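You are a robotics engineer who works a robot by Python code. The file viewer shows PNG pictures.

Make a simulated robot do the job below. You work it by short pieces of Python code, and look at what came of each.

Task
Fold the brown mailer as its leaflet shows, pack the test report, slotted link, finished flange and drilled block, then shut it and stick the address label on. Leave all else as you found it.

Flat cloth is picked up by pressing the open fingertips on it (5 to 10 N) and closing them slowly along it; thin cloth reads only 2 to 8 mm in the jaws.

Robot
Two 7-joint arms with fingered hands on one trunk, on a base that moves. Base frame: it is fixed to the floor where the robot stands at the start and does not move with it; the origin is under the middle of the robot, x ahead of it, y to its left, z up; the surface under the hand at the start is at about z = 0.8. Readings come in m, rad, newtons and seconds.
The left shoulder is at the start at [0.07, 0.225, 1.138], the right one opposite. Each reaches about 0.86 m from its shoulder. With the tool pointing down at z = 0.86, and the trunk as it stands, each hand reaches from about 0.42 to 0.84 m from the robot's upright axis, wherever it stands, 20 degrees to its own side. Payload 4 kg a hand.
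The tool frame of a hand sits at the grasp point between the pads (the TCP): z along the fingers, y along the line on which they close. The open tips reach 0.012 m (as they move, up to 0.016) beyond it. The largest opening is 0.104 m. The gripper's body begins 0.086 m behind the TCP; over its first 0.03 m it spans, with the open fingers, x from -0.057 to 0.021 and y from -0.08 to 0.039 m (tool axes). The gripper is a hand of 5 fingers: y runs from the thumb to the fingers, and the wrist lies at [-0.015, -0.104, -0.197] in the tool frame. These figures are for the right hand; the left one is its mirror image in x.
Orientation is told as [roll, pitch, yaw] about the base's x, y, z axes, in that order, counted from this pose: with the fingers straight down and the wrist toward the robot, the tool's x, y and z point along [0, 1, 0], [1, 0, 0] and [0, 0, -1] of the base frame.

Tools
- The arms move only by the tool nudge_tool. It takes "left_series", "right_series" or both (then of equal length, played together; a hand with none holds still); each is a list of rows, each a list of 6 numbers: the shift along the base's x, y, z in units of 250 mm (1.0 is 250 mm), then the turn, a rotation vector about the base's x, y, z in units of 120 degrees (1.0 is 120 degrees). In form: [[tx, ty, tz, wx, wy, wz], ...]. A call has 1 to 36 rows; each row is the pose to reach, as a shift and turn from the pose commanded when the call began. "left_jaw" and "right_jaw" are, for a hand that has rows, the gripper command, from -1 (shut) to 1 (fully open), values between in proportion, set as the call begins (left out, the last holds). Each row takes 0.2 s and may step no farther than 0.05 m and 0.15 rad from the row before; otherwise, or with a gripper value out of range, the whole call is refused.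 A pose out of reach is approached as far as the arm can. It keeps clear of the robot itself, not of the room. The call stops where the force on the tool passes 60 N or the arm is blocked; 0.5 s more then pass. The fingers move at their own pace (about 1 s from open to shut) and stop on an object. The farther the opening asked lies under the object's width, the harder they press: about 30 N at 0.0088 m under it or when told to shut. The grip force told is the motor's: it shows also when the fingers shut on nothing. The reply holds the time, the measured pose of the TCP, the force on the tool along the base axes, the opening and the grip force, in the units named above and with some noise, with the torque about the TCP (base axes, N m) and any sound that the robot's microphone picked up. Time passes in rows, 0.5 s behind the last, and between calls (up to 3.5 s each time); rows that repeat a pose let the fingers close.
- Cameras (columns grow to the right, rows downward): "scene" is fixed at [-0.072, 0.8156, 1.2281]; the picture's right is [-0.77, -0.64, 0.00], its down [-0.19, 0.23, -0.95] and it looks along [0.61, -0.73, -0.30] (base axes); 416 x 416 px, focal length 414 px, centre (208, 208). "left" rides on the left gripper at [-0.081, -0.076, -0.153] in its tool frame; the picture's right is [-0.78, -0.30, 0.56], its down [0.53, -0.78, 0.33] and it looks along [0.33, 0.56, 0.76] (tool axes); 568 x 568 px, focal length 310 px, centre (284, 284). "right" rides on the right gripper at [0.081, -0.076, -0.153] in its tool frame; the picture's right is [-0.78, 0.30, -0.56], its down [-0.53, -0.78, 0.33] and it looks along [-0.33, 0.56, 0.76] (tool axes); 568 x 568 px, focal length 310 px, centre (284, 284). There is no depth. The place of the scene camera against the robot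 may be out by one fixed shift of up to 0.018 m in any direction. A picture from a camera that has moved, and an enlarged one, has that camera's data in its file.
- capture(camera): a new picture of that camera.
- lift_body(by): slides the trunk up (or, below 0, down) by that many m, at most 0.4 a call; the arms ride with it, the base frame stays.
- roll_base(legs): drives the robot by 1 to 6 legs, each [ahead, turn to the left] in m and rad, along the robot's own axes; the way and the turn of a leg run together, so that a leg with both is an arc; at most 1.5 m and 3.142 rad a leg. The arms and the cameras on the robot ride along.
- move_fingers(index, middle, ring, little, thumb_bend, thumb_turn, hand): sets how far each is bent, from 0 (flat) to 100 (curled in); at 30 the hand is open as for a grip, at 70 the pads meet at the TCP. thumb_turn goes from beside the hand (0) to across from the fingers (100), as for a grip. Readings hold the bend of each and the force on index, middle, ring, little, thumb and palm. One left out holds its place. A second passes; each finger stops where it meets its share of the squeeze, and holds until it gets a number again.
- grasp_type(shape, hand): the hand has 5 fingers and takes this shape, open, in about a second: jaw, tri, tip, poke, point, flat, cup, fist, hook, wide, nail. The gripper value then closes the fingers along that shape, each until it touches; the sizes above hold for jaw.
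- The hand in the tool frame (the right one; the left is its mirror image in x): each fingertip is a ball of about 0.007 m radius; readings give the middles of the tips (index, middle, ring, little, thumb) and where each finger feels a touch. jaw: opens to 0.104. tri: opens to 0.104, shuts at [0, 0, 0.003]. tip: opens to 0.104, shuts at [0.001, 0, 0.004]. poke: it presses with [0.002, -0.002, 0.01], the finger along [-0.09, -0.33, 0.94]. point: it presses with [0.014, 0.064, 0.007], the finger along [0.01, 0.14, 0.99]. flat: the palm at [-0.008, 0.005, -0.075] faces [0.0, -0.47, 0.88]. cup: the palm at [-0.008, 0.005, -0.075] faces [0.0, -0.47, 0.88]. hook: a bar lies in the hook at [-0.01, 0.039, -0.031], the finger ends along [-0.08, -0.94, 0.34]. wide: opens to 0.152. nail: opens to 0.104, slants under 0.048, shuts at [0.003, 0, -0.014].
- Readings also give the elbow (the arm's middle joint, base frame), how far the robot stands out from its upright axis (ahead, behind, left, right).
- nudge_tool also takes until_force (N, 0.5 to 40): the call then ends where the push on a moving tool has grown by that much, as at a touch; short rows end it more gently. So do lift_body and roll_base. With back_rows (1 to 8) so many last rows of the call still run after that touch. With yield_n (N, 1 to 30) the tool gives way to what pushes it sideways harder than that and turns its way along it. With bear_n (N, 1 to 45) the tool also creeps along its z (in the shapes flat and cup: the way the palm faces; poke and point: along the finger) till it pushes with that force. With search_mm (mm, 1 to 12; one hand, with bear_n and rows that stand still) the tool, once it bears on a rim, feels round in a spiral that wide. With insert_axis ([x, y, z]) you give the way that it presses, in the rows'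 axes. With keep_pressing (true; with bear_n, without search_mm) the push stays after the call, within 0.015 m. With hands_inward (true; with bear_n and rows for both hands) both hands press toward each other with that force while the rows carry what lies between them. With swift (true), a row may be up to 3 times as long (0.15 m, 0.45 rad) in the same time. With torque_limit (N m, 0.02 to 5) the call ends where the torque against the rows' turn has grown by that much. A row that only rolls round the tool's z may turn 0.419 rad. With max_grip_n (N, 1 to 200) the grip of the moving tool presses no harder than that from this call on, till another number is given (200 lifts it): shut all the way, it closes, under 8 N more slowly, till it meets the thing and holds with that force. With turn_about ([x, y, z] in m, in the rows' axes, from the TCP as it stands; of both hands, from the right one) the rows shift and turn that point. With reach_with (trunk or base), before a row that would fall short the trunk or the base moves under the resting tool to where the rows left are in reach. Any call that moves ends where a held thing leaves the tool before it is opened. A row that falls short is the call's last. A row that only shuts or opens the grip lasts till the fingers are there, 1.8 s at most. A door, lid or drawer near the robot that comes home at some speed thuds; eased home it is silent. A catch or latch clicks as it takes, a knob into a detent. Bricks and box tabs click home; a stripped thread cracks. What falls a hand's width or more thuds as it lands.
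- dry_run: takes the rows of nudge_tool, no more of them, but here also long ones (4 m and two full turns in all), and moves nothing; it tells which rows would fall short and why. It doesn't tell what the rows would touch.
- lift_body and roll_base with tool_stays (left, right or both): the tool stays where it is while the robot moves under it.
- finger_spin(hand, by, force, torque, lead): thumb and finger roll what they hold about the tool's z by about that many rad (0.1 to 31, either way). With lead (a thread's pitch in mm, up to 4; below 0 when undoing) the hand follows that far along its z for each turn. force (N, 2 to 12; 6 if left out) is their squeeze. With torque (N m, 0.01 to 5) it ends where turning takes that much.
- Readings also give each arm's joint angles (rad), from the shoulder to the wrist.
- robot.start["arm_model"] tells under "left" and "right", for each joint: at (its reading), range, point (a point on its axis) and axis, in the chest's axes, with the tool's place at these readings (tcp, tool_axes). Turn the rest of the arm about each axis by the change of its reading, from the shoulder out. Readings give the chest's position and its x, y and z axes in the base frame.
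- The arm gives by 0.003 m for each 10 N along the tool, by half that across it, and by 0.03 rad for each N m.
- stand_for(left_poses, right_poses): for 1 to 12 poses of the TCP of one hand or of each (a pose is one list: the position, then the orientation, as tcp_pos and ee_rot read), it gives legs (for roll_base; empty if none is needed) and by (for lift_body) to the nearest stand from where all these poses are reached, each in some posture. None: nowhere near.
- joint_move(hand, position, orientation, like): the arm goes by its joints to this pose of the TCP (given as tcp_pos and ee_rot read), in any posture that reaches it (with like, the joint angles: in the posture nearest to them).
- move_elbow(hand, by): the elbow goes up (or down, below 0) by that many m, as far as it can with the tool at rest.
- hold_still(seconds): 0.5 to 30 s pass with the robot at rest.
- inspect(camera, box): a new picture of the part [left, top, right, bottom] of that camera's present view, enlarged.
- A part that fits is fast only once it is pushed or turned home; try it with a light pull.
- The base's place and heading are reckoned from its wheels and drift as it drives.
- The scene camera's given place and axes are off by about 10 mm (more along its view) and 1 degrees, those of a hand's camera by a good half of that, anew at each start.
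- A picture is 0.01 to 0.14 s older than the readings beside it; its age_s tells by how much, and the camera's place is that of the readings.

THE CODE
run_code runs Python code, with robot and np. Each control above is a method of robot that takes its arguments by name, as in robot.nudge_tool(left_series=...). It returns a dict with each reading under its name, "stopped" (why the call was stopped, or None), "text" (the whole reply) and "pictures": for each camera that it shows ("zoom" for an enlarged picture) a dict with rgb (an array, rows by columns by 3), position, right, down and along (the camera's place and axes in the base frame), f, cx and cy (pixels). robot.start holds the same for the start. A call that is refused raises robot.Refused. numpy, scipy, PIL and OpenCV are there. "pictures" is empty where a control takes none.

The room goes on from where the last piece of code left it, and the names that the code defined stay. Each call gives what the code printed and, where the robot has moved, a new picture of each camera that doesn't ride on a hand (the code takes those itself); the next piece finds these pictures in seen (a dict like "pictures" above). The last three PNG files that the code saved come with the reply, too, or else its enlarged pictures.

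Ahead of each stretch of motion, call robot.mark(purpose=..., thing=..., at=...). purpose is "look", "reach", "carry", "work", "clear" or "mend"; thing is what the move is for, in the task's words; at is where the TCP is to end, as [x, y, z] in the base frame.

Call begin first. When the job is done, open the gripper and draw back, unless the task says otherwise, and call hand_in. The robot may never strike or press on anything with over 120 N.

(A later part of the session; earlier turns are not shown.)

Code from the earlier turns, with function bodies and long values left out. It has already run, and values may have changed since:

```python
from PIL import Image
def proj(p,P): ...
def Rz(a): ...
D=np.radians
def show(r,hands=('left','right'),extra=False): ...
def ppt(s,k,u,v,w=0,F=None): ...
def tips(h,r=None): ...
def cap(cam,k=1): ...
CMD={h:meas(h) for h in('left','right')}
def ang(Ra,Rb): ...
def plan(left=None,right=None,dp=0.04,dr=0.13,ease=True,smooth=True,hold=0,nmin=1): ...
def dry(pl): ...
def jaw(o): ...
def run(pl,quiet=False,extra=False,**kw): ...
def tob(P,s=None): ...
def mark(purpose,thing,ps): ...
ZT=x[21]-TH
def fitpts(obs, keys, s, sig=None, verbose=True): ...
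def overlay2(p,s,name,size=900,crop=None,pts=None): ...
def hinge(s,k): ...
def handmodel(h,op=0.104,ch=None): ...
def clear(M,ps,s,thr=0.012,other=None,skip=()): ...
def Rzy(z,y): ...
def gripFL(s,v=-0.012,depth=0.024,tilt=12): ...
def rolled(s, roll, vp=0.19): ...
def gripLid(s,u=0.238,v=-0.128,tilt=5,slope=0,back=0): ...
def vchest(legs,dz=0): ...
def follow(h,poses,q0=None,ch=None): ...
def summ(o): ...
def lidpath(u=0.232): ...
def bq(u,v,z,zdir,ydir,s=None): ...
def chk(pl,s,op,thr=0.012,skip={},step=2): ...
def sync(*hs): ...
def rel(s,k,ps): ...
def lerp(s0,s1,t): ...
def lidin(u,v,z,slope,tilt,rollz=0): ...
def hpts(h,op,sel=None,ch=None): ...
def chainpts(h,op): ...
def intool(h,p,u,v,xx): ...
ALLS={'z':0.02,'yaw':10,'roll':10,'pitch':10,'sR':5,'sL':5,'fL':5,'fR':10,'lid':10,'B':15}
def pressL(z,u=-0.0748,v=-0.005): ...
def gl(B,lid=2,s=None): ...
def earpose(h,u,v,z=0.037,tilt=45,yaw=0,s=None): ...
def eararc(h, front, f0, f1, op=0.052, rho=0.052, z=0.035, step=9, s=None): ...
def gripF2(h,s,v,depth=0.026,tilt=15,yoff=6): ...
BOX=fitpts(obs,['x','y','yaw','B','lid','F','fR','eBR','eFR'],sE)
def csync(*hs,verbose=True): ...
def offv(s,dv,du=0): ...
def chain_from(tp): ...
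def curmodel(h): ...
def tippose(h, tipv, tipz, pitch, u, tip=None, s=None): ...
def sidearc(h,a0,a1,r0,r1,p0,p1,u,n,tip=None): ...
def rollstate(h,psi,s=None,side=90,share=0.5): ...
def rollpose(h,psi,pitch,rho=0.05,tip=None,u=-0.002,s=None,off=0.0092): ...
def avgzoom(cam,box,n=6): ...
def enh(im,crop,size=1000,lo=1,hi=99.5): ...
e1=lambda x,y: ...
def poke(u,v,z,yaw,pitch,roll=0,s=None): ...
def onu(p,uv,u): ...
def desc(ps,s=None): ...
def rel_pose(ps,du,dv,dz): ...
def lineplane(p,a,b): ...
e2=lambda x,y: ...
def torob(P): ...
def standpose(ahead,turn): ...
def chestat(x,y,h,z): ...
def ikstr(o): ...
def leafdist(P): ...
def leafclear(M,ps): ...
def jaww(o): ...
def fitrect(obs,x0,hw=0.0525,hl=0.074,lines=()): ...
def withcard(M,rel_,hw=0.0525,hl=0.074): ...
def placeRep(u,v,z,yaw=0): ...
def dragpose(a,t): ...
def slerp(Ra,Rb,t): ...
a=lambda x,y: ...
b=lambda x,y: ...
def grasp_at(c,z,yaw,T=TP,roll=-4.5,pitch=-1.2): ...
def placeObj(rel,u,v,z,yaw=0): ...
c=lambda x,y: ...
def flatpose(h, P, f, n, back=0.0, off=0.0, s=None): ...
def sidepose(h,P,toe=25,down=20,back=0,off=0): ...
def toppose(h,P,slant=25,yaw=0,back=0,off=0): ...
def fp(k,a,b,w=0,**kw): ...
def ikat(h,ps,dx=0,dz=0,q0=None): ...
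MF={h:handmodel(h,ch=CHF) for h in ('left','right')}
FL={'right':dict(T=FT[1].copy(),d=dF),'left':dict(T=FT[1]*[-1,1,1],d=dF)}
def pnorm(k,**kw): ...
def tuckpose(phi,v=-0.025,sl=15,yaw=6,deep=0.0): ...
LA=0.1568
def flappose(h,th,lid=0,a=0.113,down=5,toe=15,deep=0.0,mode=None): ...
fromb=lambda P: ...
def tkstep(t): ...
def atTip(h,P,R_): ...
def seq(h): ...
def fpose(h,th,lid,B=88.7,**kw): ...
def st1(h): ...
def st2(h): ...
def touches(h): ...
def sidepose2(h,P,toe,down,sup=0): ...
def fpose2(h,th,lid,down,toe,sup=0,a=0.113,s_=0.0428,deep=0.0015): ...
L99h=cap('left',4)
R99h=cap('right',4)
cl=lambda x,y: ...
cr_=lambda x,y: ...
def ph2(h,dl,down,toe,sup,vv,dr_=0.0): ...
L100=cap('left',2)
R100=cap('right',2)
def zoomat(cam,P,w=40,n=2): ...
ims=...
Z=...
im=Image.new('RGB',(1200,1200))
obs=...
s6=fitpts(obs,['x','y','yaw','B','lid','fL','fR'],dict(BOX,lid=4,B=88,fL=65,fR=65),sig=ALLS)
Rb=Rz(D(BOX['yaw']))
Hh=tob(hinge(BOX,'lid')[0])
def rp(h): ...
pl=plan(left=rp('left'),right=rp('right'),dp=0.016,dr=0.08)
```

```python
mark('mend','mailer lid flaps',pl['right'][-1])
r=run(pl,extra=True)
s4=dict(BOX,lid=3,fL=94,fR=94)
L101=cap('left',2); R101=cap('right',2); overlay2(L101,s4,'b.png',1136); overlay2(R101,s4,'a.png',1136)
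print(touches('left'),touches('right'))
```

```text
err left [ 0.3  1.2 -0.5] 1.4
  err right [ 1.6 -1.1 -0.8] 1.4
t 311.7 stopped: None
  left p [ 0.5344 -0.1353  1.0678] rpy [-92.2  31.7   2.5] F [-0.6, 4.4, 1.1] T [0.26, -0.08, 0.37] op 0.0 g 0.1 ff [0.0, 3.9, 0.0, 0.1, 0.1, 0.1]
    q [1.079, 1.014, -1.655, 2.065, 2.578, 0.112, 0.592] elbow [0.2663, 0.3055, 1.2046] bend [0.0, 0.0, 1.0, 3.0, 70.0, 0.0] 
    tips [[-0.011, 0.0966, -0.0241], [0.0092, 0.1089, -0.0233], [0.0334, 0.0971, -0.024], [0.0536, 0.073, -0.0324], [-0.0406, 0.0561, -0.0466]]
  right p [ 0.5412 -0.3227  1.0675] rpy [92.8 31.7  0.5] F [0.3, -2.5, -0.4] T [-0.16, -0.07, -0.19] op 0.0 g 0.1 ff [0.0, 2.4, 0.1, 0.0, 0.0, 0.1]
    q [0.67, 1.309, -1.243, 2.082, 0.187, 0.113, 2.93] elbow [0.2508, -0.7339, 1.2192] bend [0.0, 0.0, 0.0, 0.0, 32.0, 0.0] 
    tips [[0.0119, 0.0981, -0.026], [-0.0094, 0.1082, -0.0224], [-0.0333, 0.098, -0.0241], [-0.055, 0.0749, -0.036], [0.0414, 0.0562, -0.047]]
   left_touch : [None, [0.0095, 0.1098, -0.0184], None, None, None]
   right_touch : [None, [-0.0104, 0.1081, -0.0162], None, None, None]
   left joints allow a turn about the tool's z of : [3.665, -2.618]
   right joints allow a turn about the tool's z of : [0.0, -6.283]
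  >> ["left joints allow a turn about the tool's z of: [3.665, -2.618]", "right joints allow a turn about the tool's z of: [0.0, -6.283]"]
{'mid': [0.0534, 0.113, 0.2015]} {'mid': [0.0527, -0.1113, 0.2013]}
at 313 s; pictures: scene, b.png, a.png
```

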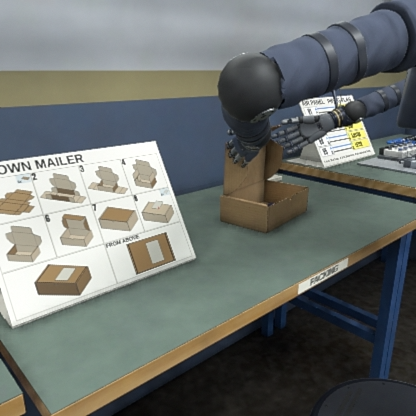

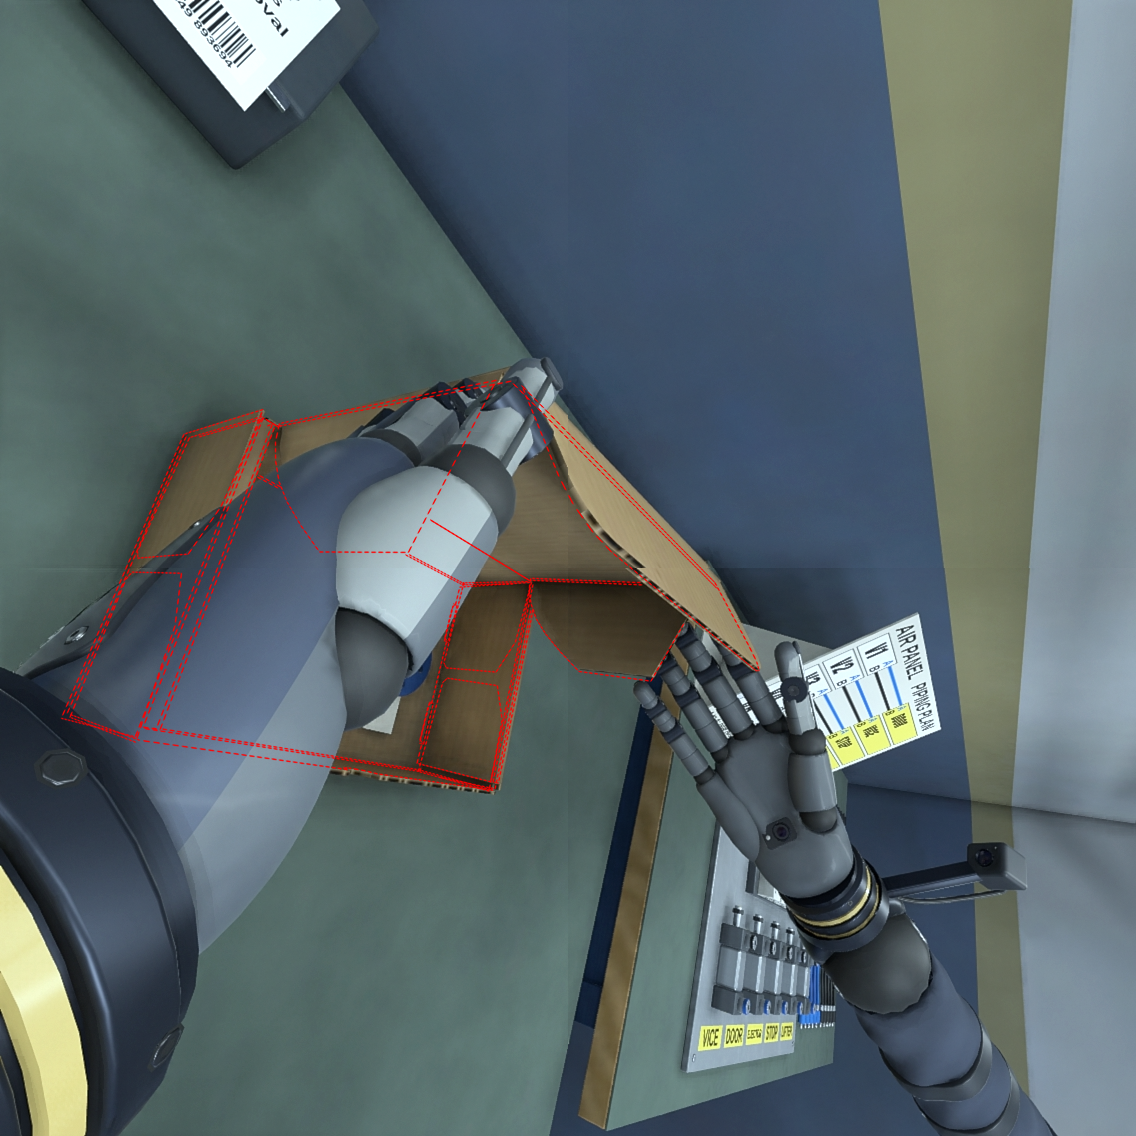

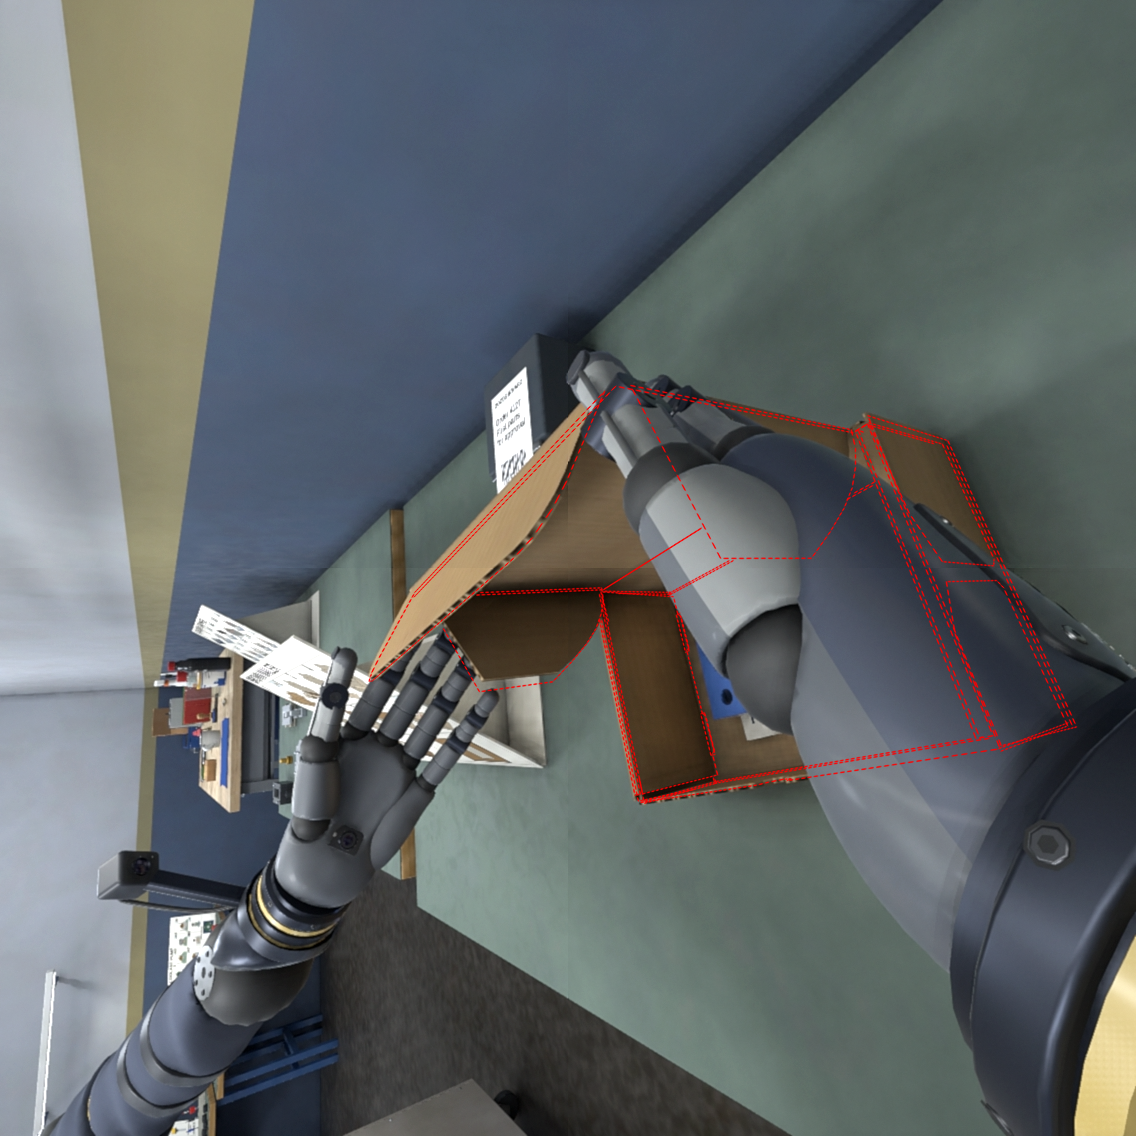

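```python
cur={h:tob(CMD[h][0]+CMD[h][1]@FL[h]['T']) for h in ('left','right')}
def ph2(h,dl,dv,dr_,down=30):
    sg=1 if h=='left' else -1; q=cur[h]-Hh; rho=np.hypot(q[0],q[2])-dr_; an=np.arctan2(-q[0],q[2])+D(dl)
    return sidepose2(h,np.array([Hh[0]-rho*np.sin(an),sg*(0.1115-dv-(0.0005 if sg>0 else -0.0005)),Hh[2]+rho*np.cos(an)]),28,down,4)
K2=[(1.5,0.0025,0.0003),(8,0.003,0.0008),(15,0.0032,0.0012),(22,0.0035,0.0015)]
WW={h:[ph2(h,*k_) for k_ in K2] for h in ('left','right')}
pa=plan(left=WW['left'],right=WW['right'],dp=0.0065); dry(pa)
mark('work','mailer lid',ph2('right',55,0.004,0.0015))
r=run(pa,extra=True)
s4=dict(BOX,lid=24,fL=95,fR=95)
L102=cap('left',2); R102=cap('right',2); overlay2(L102,s4,'b.png',1136); overlay2(R102,s4,'a.png',1136)
print(touches('left'),touches('right'))
```

```text
every row is in reach
left fingertips at the last pose, as now bent (base frame): [[0.577, -0.115, 1.005], [0.574, -0.122, 0.98], [0.555, -0.118, 0.967], [0.523, -0.111, 0.962], [0.557, -0.091, 1.05]]
right fingertips at the last pose, as now bent (base frame): [[0.587, -0.344, 1.005], [0.58, -0.334, 0.981], [0.562, -0.34, 0.967], [0.532, -0.351, 0.959], [0.567, -0.367, 1.05]]
  err left [-0.5  0.5 -0.6] 0.7
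  err right [ 2.1 -0.2 -0.9] 1.0
t 315.2 stopped: None
  left p [ 0.4909 -0.1413  1.0466] rpy [-92.9  31.7   1.6] F [1.0, 1.5, 1.2] T [0.08, -0.05, 0.11] op 0.0 g 0.0 ff [0.0, 1.4, 0.0, 0.1, 0.0, 0.0]
    q [0.925, 1.049, -1.609, 2.152, 2.443, 0.169, 0.616] elbow [0.2435, 0.3083, 1.1863] bend [0.0, 2.0, 1.0, 3.0, 70.0, 0.0] 
    tips [[-0.011, 0.0966, -0.0241], [0.0102, 0.104, -0.017], [0.0334, 0.0971, -0.024], [0.0536, 0.073, -0.0324], [-0.0406, 0.0561, -0.0466]]
  right p [ 0.4988 -0.32    1.0463] rpy [92.9 31.7  0.9] F [0.8, -1.9, 0.1] T [-0.1, -0.04, -0.11] op 0.0 g 0.1 ff [0.1, 1.3, 0.0, 0.0, 0.1, 0.1]
    q [0.293, 1.325, -0.965, 2.164, 0.445, 0.105, 2.557] elbow [0.2193, -0.7383, 1.202] bend [0.0, 0.0, 0.0, 0.0, 32.0, 0.0] 
    tips [[0.0119, 0.0981, -0.026], [-0.0124, 0.1047, -0.0186], [-0.0329, 0.0968, -0.0238], [-0.055, 0.0749, -0.036], [0.0414, 0.0562, -0.047]]
   left_touch : [None, [0.0102, 0.1051, -0.0108], None, None, None]
   right_touch : [None, [-0.0123, 0.1057, -0.013], None, None, None]
   left joints allow a turn about the tool's z of : [0.175, -2.793]
   right joints allow a turn about the tool's z of : [0.0, -6.283]
  >> ["left joints allow a turn about the tool's z of: [0.175, -2.793]", "right joints allow a turn about the tool's z of: [0.0, -6.283]"]
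{'mid': [0.0058, 0.0992, 0.1823]} {'mid': [0.0075, -0.1033, 0.1798]}
at 315 s; pictures: scene, b.png, a.png
```

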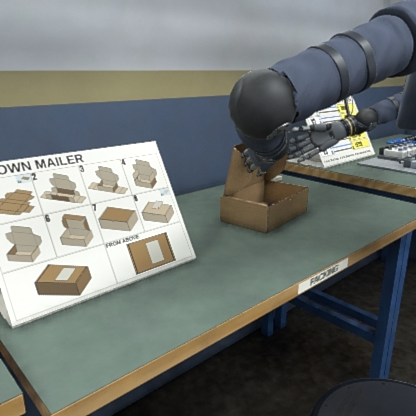

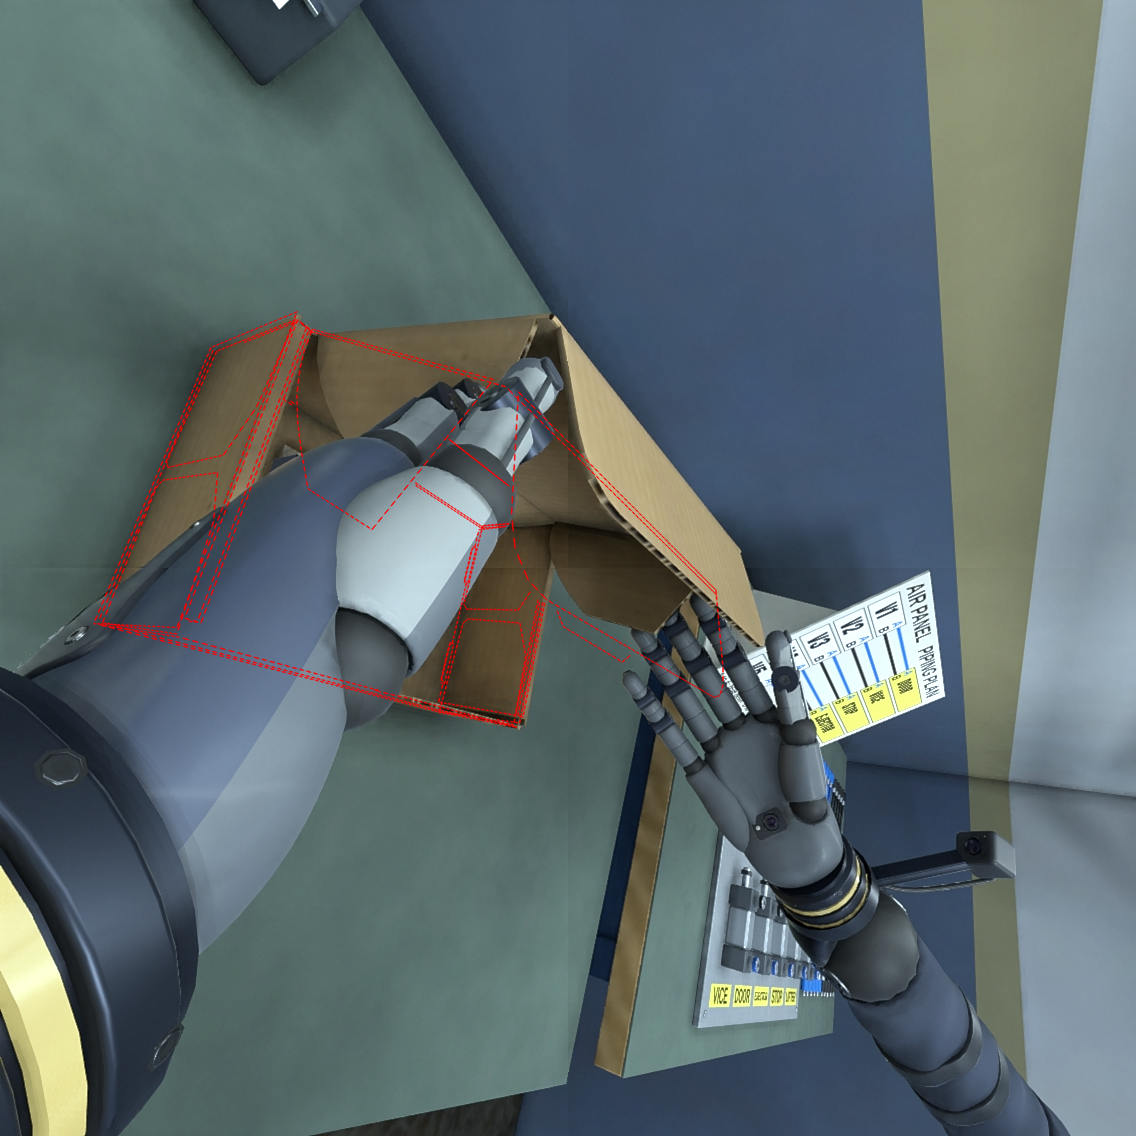

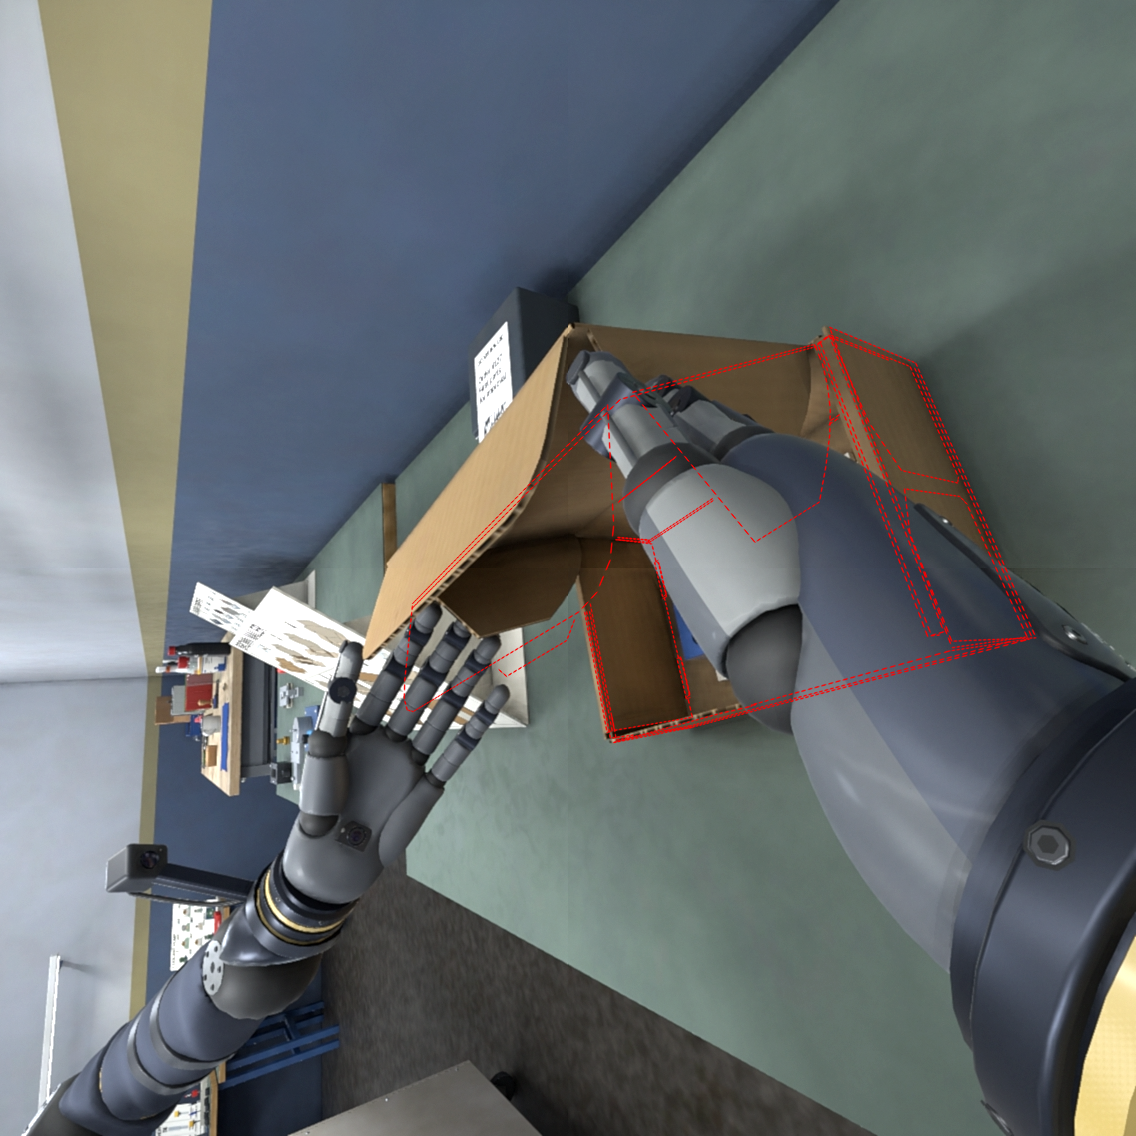

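```python
obs=[(L102,('lid',0.3115,0.1100,0),(552,316)),(L102,('fR',0.2254,-0.1809),(583,617)),(L102,('fR',0.2807,-0.1807),(657,631)),(L102,('F',-0.1568,-0.1204),(520,726)),(L102,('B',0.1568,-0.114),(554,523)),
(R102,('lid',0.3115,-0.1100,0),(571,325)),(R102,('fL',0.2254,0.1809),(549,621)),(R102,('fL',0.2807,0.1807),(481,637)),(R102,('F',-0.1568,0.1204),(611,740)),(R102,('B',0.1568,0.114),(581,537))]
s7=fitpts(obs,['x','y','yaw','B','lid','fL','fR'],dict(BOX,lid=8,fL=100,fR=100),sig=ALLS)
def lidframe(tau):   # box-frame axes of the lid at tilt tau from upright: a (along), s (inner side)
    return np.array([-np.sin(D(tau)),0,np.cos(D(tau))]),np.array([-np.cos(D(tau)),0,-np.sin(D(tau))])
OW=0.056; TH_=np.array([0,-(OW/2+0.0075),0.0025]); IX=np.array([0.006,OW/2+0.0072,0.004])
def wedge(h,tau,vt=0.1125,a=0.118,s_=0.042,psi=40,lam=20,da=0,rot=None):
    sg=1 if h=='left' else -1; A_,S_=lidframe(tau); inw=np.array([0,-sg,0.]); A2,S2=lidframe(tau if rot is None else rot)
    z=-A2*np.cos(D(lam))+inw*np.sin(D(lam)); i2=inw*np.cos(D(lam))+A2*np.sin(D(lam)); y=-S2*np.cos(D(psi))+i2*np.sin(D(psi)); R_=np.c_[np.cross(y,z),y,z]
    P=Hh+(a+da)*A_+s_*S_+[0,sg*vt,0]
    return fromb(P-R_@TH_),Rb@R_
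MJ={h:handmodel(h,OW) for h in ('left','right')}
for tau in (2,30,57):
    ps=wedge('right',tau); A_,S_=lidframe(tau); q=tob(ps[0]+ps[1]@IX)-Hh
    print(tau,'index a,s,v',round(q@A_,4),round(q@S_,4),round(q[1],4),clear(MJ['right'],ps,dict(BOX,lid=tau-0.5,fL=95,fR=95,tk=54),0.012,other=(MJ['left'],wedge('left',tau))))
```

```text
{'x': 0.5719, 'y': -0.2289, 'yaw': 1.7, 'B': 93.9, 'lid': 7.4, 'fL': 108.7, 'fR': 101.5} res mm [0.7 1.9 1.  1.5 1.9 1.7 1.4 1.8 1.8 0.9]
2 index a,s,v 0.1337 -0.0083 -0.065 lid:idxtip 0, fR:thumbtip -5, tk:idx1 2
30 index a,s,v 0.1337 -0.0083 -0.065 lid:idxtip 0, fR:thumbtip -5, tk:idx1 2
57 index a,s,v 0.1337 -0.0083 -0.065 lid:idxtip 0, fR:thumbtip -5, tk:idx1 2
at 315 s; pictures: none, as the robot has not moved
```

```python
BOX.update(x=0.5718,y=-0.2284,B=90.5,lid=1.5,fL=76,fR=70,tk=54); O=np.array([BOX['x'],BOX['y'],ZT])
def hov(h): 
    sg=1 if h=='left' else -1; p_=wedge(h,2,vt=0.142,s_=0.030,da=0.062); return p_
def low(h): return wedge(h,2,vt=0.138,s_=0.031)
def mid(h):
    sg=1 if h=='left' else -1; R_=slerp(CMD[h][1],hov(h)[1],0.55); return atTip(h,(0.055,sg*0.19,0.262),R_)
def off1(h):
    sg=1 if h=='left' else -1; return (CMD[h][0]+Rb@[0,sg*0.04,0.006],CMD[h][1])
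for h in ('left','right'): print(h,np.degrees(ang(CMD[h][1],hov(h)[1])),tob(mid(h)[0]).round(3),tob(hov(h)[0]).round(3),clear(MF[h],mid(h),BOX,0.03),'|',clear(handmodel(h,0.104),mid(h),BOX,0.03))
pa=plan(left=[off1('left'),mid('left')],right=[off1('right'),mid('right')],dp=0.03,dr=0.12)
chk(pa,BOX,MF,0.008,step=1)
full={h:pa[h]+[hov(h),low(h),wedge(h,4),wedge(h,20),wedge(h,40),wedge(h,58)] for h in pa}; dry(full)
for h in pa:
    o=follow(h,plan(**{h:[off1(h),mid(h),hov(h),low(h),wedge(h,4),wedge(h,20),wedge(h,40),wedge(h,58)]},dp=0.03)[h])
    for a_ in o[::4]+[o[-1]]: print(h,a_[0].round(2),round(a_[1],4),round(a_[2],2))
```

```text
left 100.87883437778002 [-0.054  0.192  0.258] [0.069 0.121 0.269]  | 
right 100.87883437778005 [-0.054 -0.192  0.258] [ 0.069 -0.121  0.269]  | 
   left 0 fL:idxtip -3
left 12 rows ('margin 0.37 err 0.0000 step 0.52', array([ 0.95,  1.09, -1.63,  2.15,  2.16,  0.15,  0.91]), array([ 0.27,  0.92, -0.37,  2.04,  1.56, -0.87,  0.5 ]))
   right 0 fR:idxtip 1
   right 1 fR:midtip 6
right 12 rows ('margin 0.13 err 0.0000 step 0.19', array([ 0.55,  1.39, -1.26,  2.14,  0.65,  0.2 ,  2.39]), array([ 1.09,  1.52, -1.5 ,  1.98, -0.57,  0.47,  2.87]))
every row is in reach
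left fingertips at the last pose, as now bent (base frame): [[0.528, -0.196, 1.016], [0.548, -0.186, 1.027], [0.552, -0.164, 1.034], [0.551, -0.131, 1.029], [0.485, -0.186, 0.984]]
right fingertips at the last pose, as now bent (base frame): [[0.528, -0.262, 1.018], [0.549, -0.272, 1.03], [0.556, -0.294, 1.035], [0.555, -0.327, 1.032], [0.487, -0.275, 0.985]]
left [ 0.94  1.09 -1.63  2.15  2.15  0.14  0.92] 0.0 0.37
left [ 0.17  1.05 -0.52  2.06  1.82 -0.52  0.8 ] 0.0 0.45
left [ 0.27  0.97 -0.41  2.04  1.62 -0.8   0.53] 0.0 0.48
left [ 0.62  0.8  -0.61  1.93  1.34 -0.97  0.32] 0.0 0.58
left [ 0.82  0.62 -0.84  1.71  1.17 -0.94  0.09] 0.0 0.8
left [ 0.54  0.67 -0.86  1.97  0.67 -0.65  0.22] 0.0 0.54
left [ 0.01  0.57 -0.68  1.97  0.02 -0.08  0.09] 0.0 0.54
left [-0.1   0.5  -0.62  1.88 -0.08  0.14 -0.  ] 0.0 0.63
right [ 0.55  1.39 -1.26  2.14  0.65  0.21  2.4 ] 0.0 0.37
right [ 0.92  1.53 -1.53  2.01  0.02  0.43  2.77] 0.0 0.24
right [ 1.04  1.52 -1.48  1.98 -0.49  0.47  2.85] 0.0 0.15
right [ 1.59  1.32 -1.89  1.93 -0.98  0.42  2.99] 0.0 0.01
right [ 1.92  0.92 -2.39  1.77 -0.51  0.14  2.42] 0.0 0.17
right [ 1.25  1.14 -1.79  2.04 -0.09 -0.24  1.42] 0.0 0.47
right [ 0.04  1.   -0.81  2.02 -1.75 -0.32  2.14] 0.0 0.5
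right [ 0.26  1.04 -1.2   1.92 -1.87 -0.65  2.19] 0.0 0.59
at 315 s; pictures: scene
```

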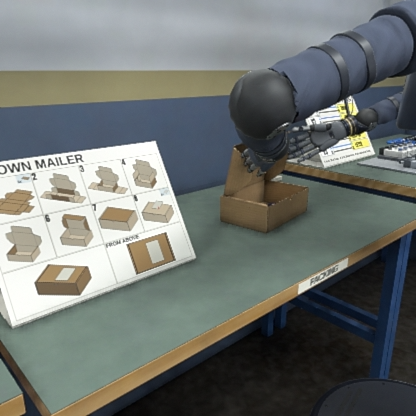

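```python
wedge.__defaults__=(0.1125,0.111,0.042,40,32,0,None)
for tau in (2,57):
    ps=wedge('right',tau); A_,S_=lidframe(tau); q=tob(ps[0]+ps[1]@IX)-Hh
    print(tau,'index a,s,v',round(q@A_,4),round(q@S_,4),round(q[1],4),clear(MJ['right'],ps,dict(BOX,lid=tau-0.5,fL=95,fR=95,tk=54),0.016,other=(MJ['left'],wedge('left',tau))))
def hov(h): return wedge(h,2,vt=0.165,s_=0.030,da=0.045)
def mid(h):
    sg=1 if h=='left' else -1; R_=slerp(CMD[h][1],hov(h)[1],0.6); return atTip(h,(0.085,sg*0.185,0.255),R_)
for h in ('left','right'): print(h,np.degrees(ang(CMD[h][1],hov(h)[1])),tob(mid(h)[0]).round(3),tob(hov(h)[0]).round(3),clear(MF[h],mid(h),BOX,0.03),'|',clear(handmodel(h,0.104),mid(h),BOX,0.03),leafclear(MF[h],mid(h)))
pa=plan(left=[off1('left'),mid('left')],right=[off1('right'),mid('right')],dp=0.03,dr=0.12)
chk(pa,BOX,MF,0.008,step=1)
full={h:pa[h]+[hov(h),low(h),wedge(h,4),wedge(h,20),wedge(h,40),wedge(h,58)] for h in pa}; dry(full)
```

```text
2 index a,s,v 0.1362 -0.0083 -0.0693 lid:idxtip 0, fR:thumbtip -5, tk:idx2 1
57 index a,s,v 0.1362 -0.0083 -0.0693 lid:idxtip 0, fR:thumbtip -5, tk:idx2 1, pR:thumbtip 15, iR:thumbtip 15
left 93.69762088275525 [-0.023  0.187  0.243] [0.069 0.147 0.249]  |  ('lit0', np.float64(0.107))
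right 93.6976208827553 [-0.023 -0.187  0.243] [ 0.069 -0.147  0.249]  |  ('idxtip', np.float64(0.52))
   left 0 fL:idxtip -3
left 12 rows ('margin 0.37 err 0.0000 step 0.54', array([ 0.95,  1.09, -1.63,  2.15,  2.16,  0.15,  0.91]), array([ 0.25,  0.76, -0.3 ,  1.9 ,  1.59, -0.9 ,  0.3 ]))
   right 0 fR:idxtip 1
   right 1 fR:midtip 6
right 12 rows ('margin 0.35 err 0.0000 step 0.20', array([ 0.55,  1.39, -1.26,  2.14,  0.65,  0.2 ,  2.39]), array([ 1.17,  1.42, -1.66,  1.85, -0.2 ,  0.47,  2.47]))
every row is in reach
left fingertips at the last pose, as now bent (base frame): [[0.521, -0.182, 1.02], [0.542, -0.175, 1.031], [0.55, -0.153, 1.035], [0.555, -0.122, 1.026], [0.479, -0.169, 0.987]]
right fingertips at the last pose, as now bent (base frame): [[0.522, -0.277, 1.022], [0.544, -0.284, 1.033], [0.555, -0.305, 1.035], [0.56, -0.337, 1.03], [0.483, -0.293, 0.988]]
at 315 s; pictures: scene
```

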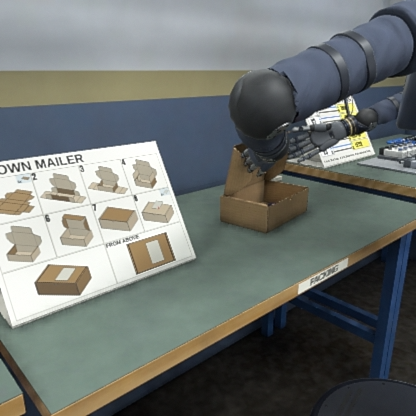

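```python
mark('mend','mailer lid',mid('right'))
r=run(pa,extra=True)
if not r['stopped']:
    r=robot.grasp_type(shape='jaw',hand='right'); r=robot.grasp_type(shape='jaw',hand='left'); show(r,extra=True)
L103=cap('left',2); R103=cap('right',2); overlay2(L103,BOX,'b.png',1136); overlay2(R103,BOX,'a.png',1136)
```

```text
err left [ 0.4  0.5 -0.8] 0.6
  err right [0.9 0.4 0.1] 0.6
t 318.1 stopped: None
  left p [ 0.5437 -0.0413  1.0418] rpy [-55.6  -5.4 -12. ] F [-0.4, 0.6, -0.7] T [-0.02, -0.01, 0.02] op 0.0 g 0.0 ff [0.0, 0.0, 0.1, 0.0, 0.0, 0.0]
    q [0.632, 1.087, -0.935, 1.902, 1.958, -0.483, 0.176] elbow [0.207, 0.3153, 1.1655] bend [0.0, 0.0, 1.0, 2.0, 70.0, 0.0] 
    tips [[-0.011, 0.0966, -0.0241], [0.0111, 0.1057, -0.0194], [0.0334, 0.0971, -0.024], [0.0541, 0.0736, -0.0331], [-0.0406, 0.0561, -0.0466]]
  right p [ 0.5553 -0.416   1.0427] rpy [56.4 -6.1 14.9] F [0.1, -0.7, -0.4] T [-0.02, -0.02, 0.01] op 0.0 g 0.1 ff [0.0, 0.1, 0.0, 0.0, 0.0, 0.0]
    q [0.635, 1.398, -1.066, 1.848, -0.408, 0.487, 2.623] elbow [0.2331, -0.7415, 1.242] bend [0.0, 0.0, 0.0, 0.0, 32.0, 0.0] 
    tips [[0.0119, 0.0981, -0.026], [-0.0114, 0.1064, -0.0188], [-0.0329, 0.0968, -0.0238], [-0.055, 0.0749, -0.036], [0.0414, 0.0562, -0.047]]
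   left joints allow a turn about the tool's z of : [2.967, 0.0]
   right joints allow a turn about the tool's z of : [0.175, -5.76]
  >> ["left joints allow a turn about the tool's z of: [2.967, 0.0]", "right joints allow a turn about the tool's z of: [0.175, -5.76]"]
t 319.9 stopped: None
  left p [ 0.5438 -0.0414  1.0417] rpy [-55.6  -5.4 -12. ] F [-0.5, -0.8, 0.5] T [-0.04, -0.02, -0.01] op 0.0998 g 0.0 ff [0.0, 0.1, 0.1, 0.1, 0.0, 0.1]
    q [0.632, 1.086, -0.935, 1.902, 1.958, -0.483, 0.176] elbow [0.2041, 0.3152, 1.165] bend [30.0, 28.0, 25.0, 25.0, 32.0, 88.0] 
    tips [[-0.0057, 0.0596, 0.0028], [0.0109, 0.0629, 0.0033], [0.028, 0.0665, -0.0019], [0.0443, 0.0602, -0.0208], [-0.0073, -0.0529, 0.0028]]
  right p [ 0.5555 -0.4161  1.0427] rpy [56.4 -6.2 15. ] F [0.4, 1.0, 1.1] T [-0.01, -0.03, -0.02] op 0.0994 g 0.0 ff [0.0, 0.0, 0.0, 0.1, 0.1, 0.1]
    q [0.635, 1.398, -1.066, 1.848, -0.408, 0.487, 2.625] elbow [0.2331, -0.7415, 1.242] bend [30.0, 30.0, 30.0, 33.0, 8.0, 97.0] 
    tips [[0.0059, 0.0589, 0.0029], [-0.0112, 0.0595, 0.0028], [-0.0277, 0.0605, -0.0005], [-0.0434, 0.0535, -0.0166], [-0.0006, -0.0598, 0.0017]]
at 320 s; pictures: scene, b.png, a.png
```

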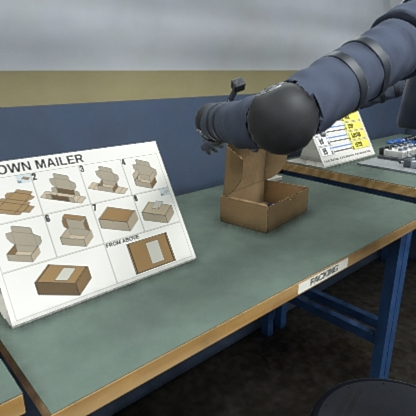

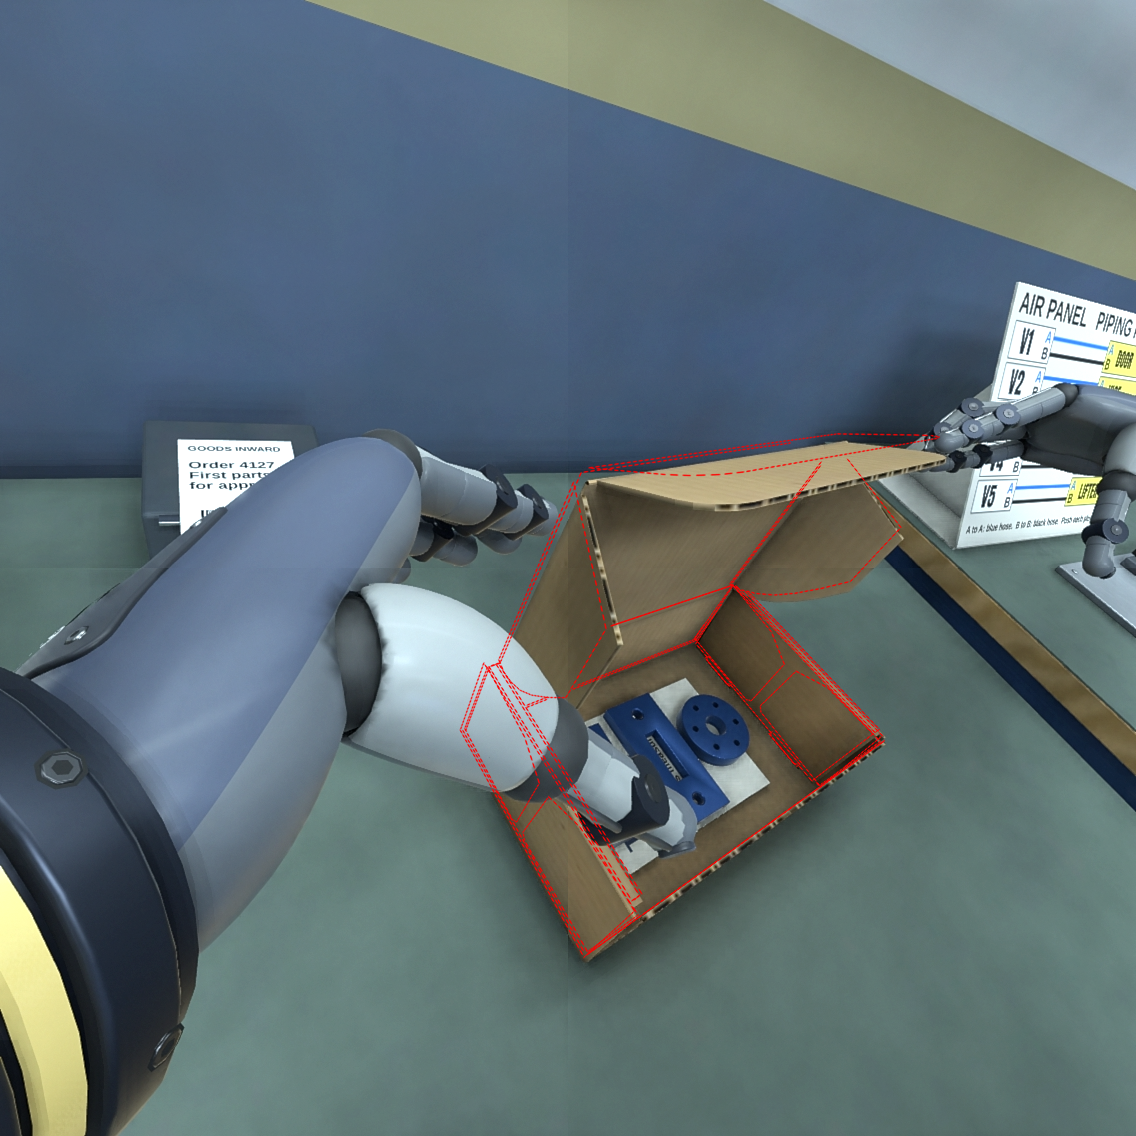

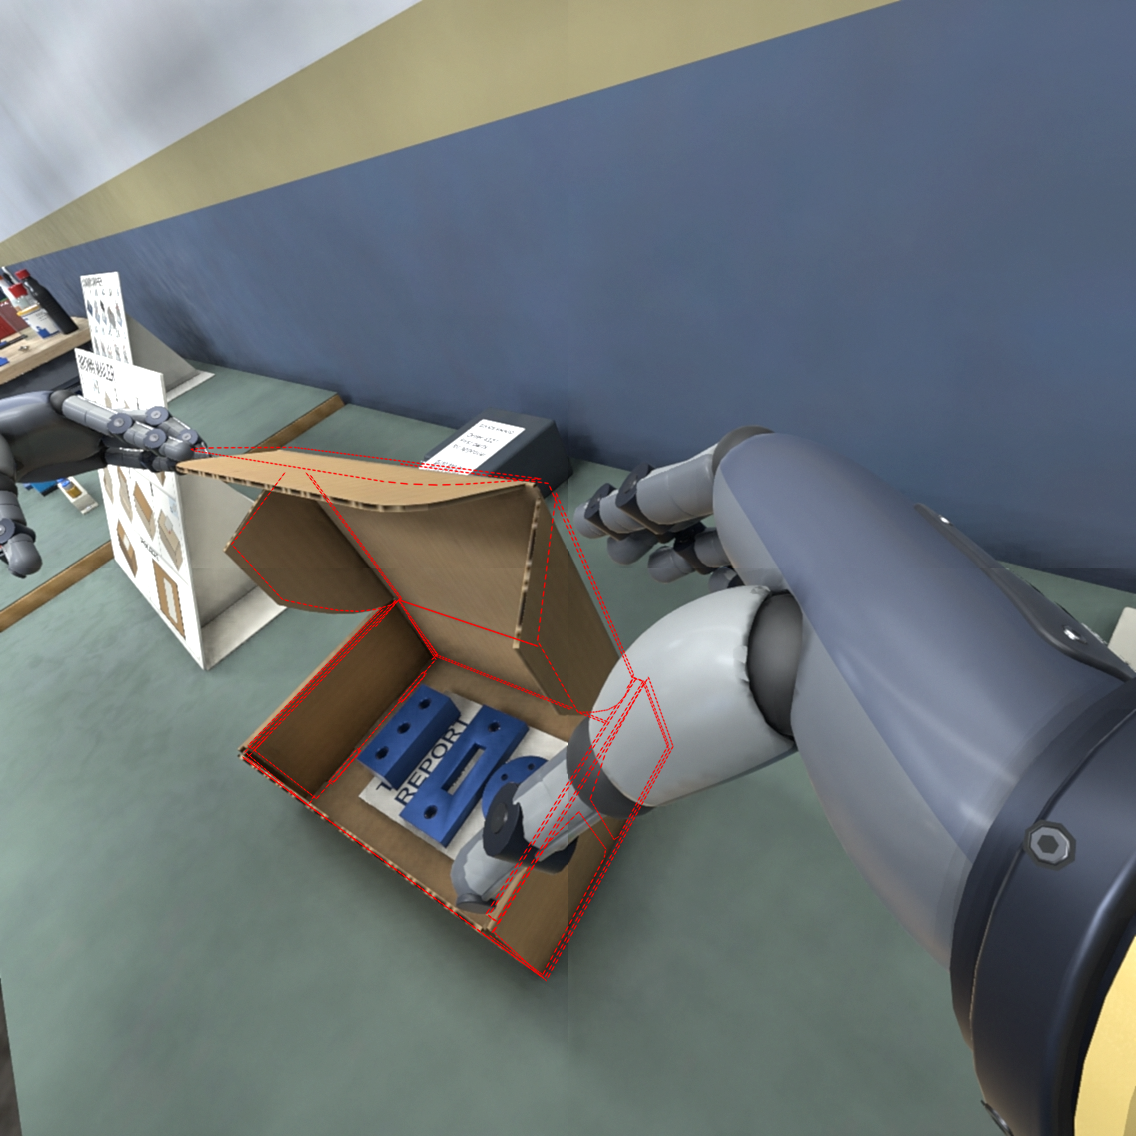

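```python
obs=[(L103,('lid',0.3115,0.1100,0),(589,483)),(L103,('fL',0.2807,0.1807),(620,644)),(L103,('fR',0.2807,-0.1807),(903,538)),(L103,('fR',0.2254,-0.1809),(850,589)),(L103,('F',-0.1568,-0.1204),(884,741)),(L103,('B',0.1568,-0.114),(734,586)),(L103,('base',-0.08,0.124,-0.001),(587,962)),
(R103,('lid',0.3115,-0.1100,0),(535,487)),(R103,('fR',0.2807,-0.1807),(516,646)),(R103,('fL',0.2807,0.1807),(225,549)),(R103,('fL',0.2254,0.1809),(281,604)),(R103,('F',-0.1568,0.1204),(240,752)),(R103,('B',0.1568,0.114),(396,600)),(R103,('base',-0.08,-0.124,-0.001),(546,979))]
s8=fitpts(obs,['x','y','yaw','B','lid','fL','fR'],dict(BOX,lid=5),sig=ALLS)
print(tob(hinge(s8,'lid')[0]),tob(ppt(s8,'lid',0.3112,0)),Hh)
```

```text
{'x': 0.5708, 'y': -0.2269, 'yaw': 1.9, 'B': 91.7, 'lid': 1.5, 'fL': 78.4, 'fR': 74.7} res mm [1.6 1.6 1.1 0.1 0.8 3.1 3.  0.7 1.6 2.3 2.1 3.7 1.8 1.4]
[0.0755 0.0019 0.0791] [0.0668 0.0019 0.2332] [ 0.0781 -0.      0.0791]
at 320 s; pictures: none, as the robot has not moved
```

```python
BOX.update(x=0.5712,y=-0.2276,yaw=1.8,B=90.5,lid=3.6,fL=78,fR=74); Rb=Rz(D(BOX['yaw'])); O=np.array([BOX['x'],BOX['y'],ZT]); Hh=tob(hinge(BOX,'lid')[0])
def hov(h): return wedge(h,4,vt=0.178,s_=0.027,da=0.03)
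def low(h): return wedge(h,4,vt=0.136,s_=0.031,da=0.003)
pa=plan(left=[hov('left'),low('left')],right=[hov('right'),low('right')],dp=0.025,dr=0.11)
chk(pa,BOX,MJ,0.009,step=1); chk({h:pa[h][:5] for h in pa},BOX,{'left':0.104,'right':0.104},0.009,step=1); dry(pa)
```

```text
left 9 fL:thumbtip 8
left 10 rows ('margin 0.63 err 0.0000 step 0.09', array([ 0.57,  1.04, -0.83,  1.88,  1.89, -0.55,  0.16]), array([ 0.63,  0.61, -0.72,  1.66,  1.37, -0.75, -0.16]))
   right 9 fR:thumbtip 6
right 10 rows ('margin 0.42 err 0.0000 step 0.16', array([ 0.83,  1.39, -1.26,  1.83, -0.39,  0.49,  2.58]), array([ 1.35,  1.08, -1.81,  1.7 , -0.4 ,  0.26,  2.09]))
left 5 rows ('margin 0.63 err 0.0000 step 0.09', array([ 0.57,  1.04, -0.83,  1.88,  1.89, -0.55,  0.16]), array([ 0.61,  0.81, -0.67,  1.74,  1.62, -0.76, -0.08]))
right 5 rows ('margin 0.42 err 0.0000 step 0.16', array([ 0.83,  1.39, -1.26,  1.83, -0.39,  0.49,  2.58]), array([ 1.25,  1.27, -1.62,  1.71, -0.46,  0.47,  2.31]))
every row is in reach
left fingertips at the last pose, as now bent (base frame): [[0.674, -0.144, 1.03], [0.687, -0.134, 1.025], [0.701, -0.122, 1.025], [0.704, -0.098, 1.032], [0.587, -0.087, 0.986]]
right fingertips at the last pose, as now bent (base frame): [[0.68, -0.304, 1.03], [0.691, -0.314, 1.023], [0.704, -0.327, 1.021], [0.709, -0.348, 1.027], [0.598, -0.376, 0.982]]
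at 320 s; pictures: scene
```

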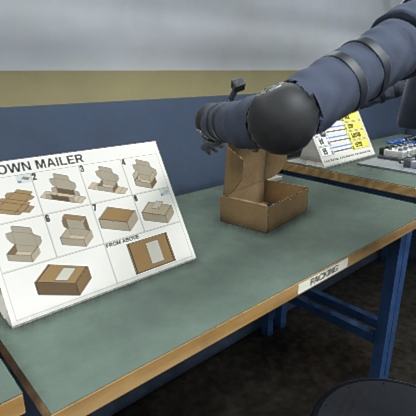

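```python
print(min(float(leafclear(MJ['left'],p_)[1]) for p_ in pa['left']))
mark('reach','mailer lid',wedge('right',5))
r=run(pa,left_jaw=jaw(OW),right_jaw=jaw(OW),max_grip_n=25,extra=True)
L104=cap('left',2); R104=cap('right',2); overlay2(L104,BOX,'b.png',1136); overlay2(R104,BOX,'a.png',1136)
print(tob(tips('left')).round(4)); print(tob(tips('right')).round(4))
```

```text
0.086
  err left [-0.1 -1.2 -0.4] 0.8
  err right [ 0.6 -0.3  1.1] 0.7
t 322.4 stopped: None
  left p [ 0.6328 -0.1088  1.0063] rpy [-22.6 -22.9 -34.1] F [0.9, 0.3, 0.2] T [0.02, 0.0, -0.01] op 0.0553 g 0.1 ff [0.1, 0.0, 0.0, 0.0, 0.0, 0.0]
    q [0.853, 0.747, -1.082, 1.67, 1.494, -0.52, -0.075] elbow [0.2996, 0.2465, 1.1382] bend [48.0, 49.0, 48.0, 48.0, 49.0, 100.0] 
    tips [[-0.0065, 0.0353, 0.0042], [0.0106, 0.0354, 0.0038], [0.0282, 0.0364, -0.0001], [0.0419, 0.038, -0.0126], [0.0, -0.0352, 0.0033]]
  right p [ 0.6409 -0.3438  1.0078] rpy [ 23.2 -23.8  37.9] F [-1.0, -0.9, 0.2] T [0.02, 0.0, -0.02] op 0.0559 g 0.0 ff [0.0, 0.0, 0.1, 0.0, 0.0, 0.0]
    q [0.906, 1.068, -1.22, 1.696, -1.044, 0.4, 2.58] elbow [0.3168, -0.6942, 1.1921] bend [48.0, 49.0, 48.0, 48.0, 49.0, 100.0] 
    tips [[0.0065, 0.0356, 0.0047], [-0.0112, 0.0346, 0.0037], [-0.0276, 0.0357, 0.0002], [-0.042, 0.038, -0.0116], [0.0002, -0.0362, 0.0032]]
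   left joints allow a turn about the tool's z of : [0.0, 0.0]
   right joints allow a turn about the tool's z of : [0.0, -5.934]
  >> ["left joints allow a turn about the tool's z of: [0.0, 0.0]", "right joints allow a turn about the tool's z of: [0.0, -5.934]"]
[[0.0876 0.0912 0.2188]
 [0.099  0.1027 0.2132]
 [0.1111 0.1158 0.2106]
 [0.1206 0.1305 0.2171]
 [0.0393 0.1341 0.1899]]
[[ 0.0883 -0.0924  0.2207]
 [ 0.0994 -0.105   0.2147]
 [ 0.1109 -0.1169  0.2122]
 [ 0.1215 -0.1314  0.2179]
 [ 0.0393 -0.136   0.1906]]
at 322 s; pictures: scene, b.png, a.png
```

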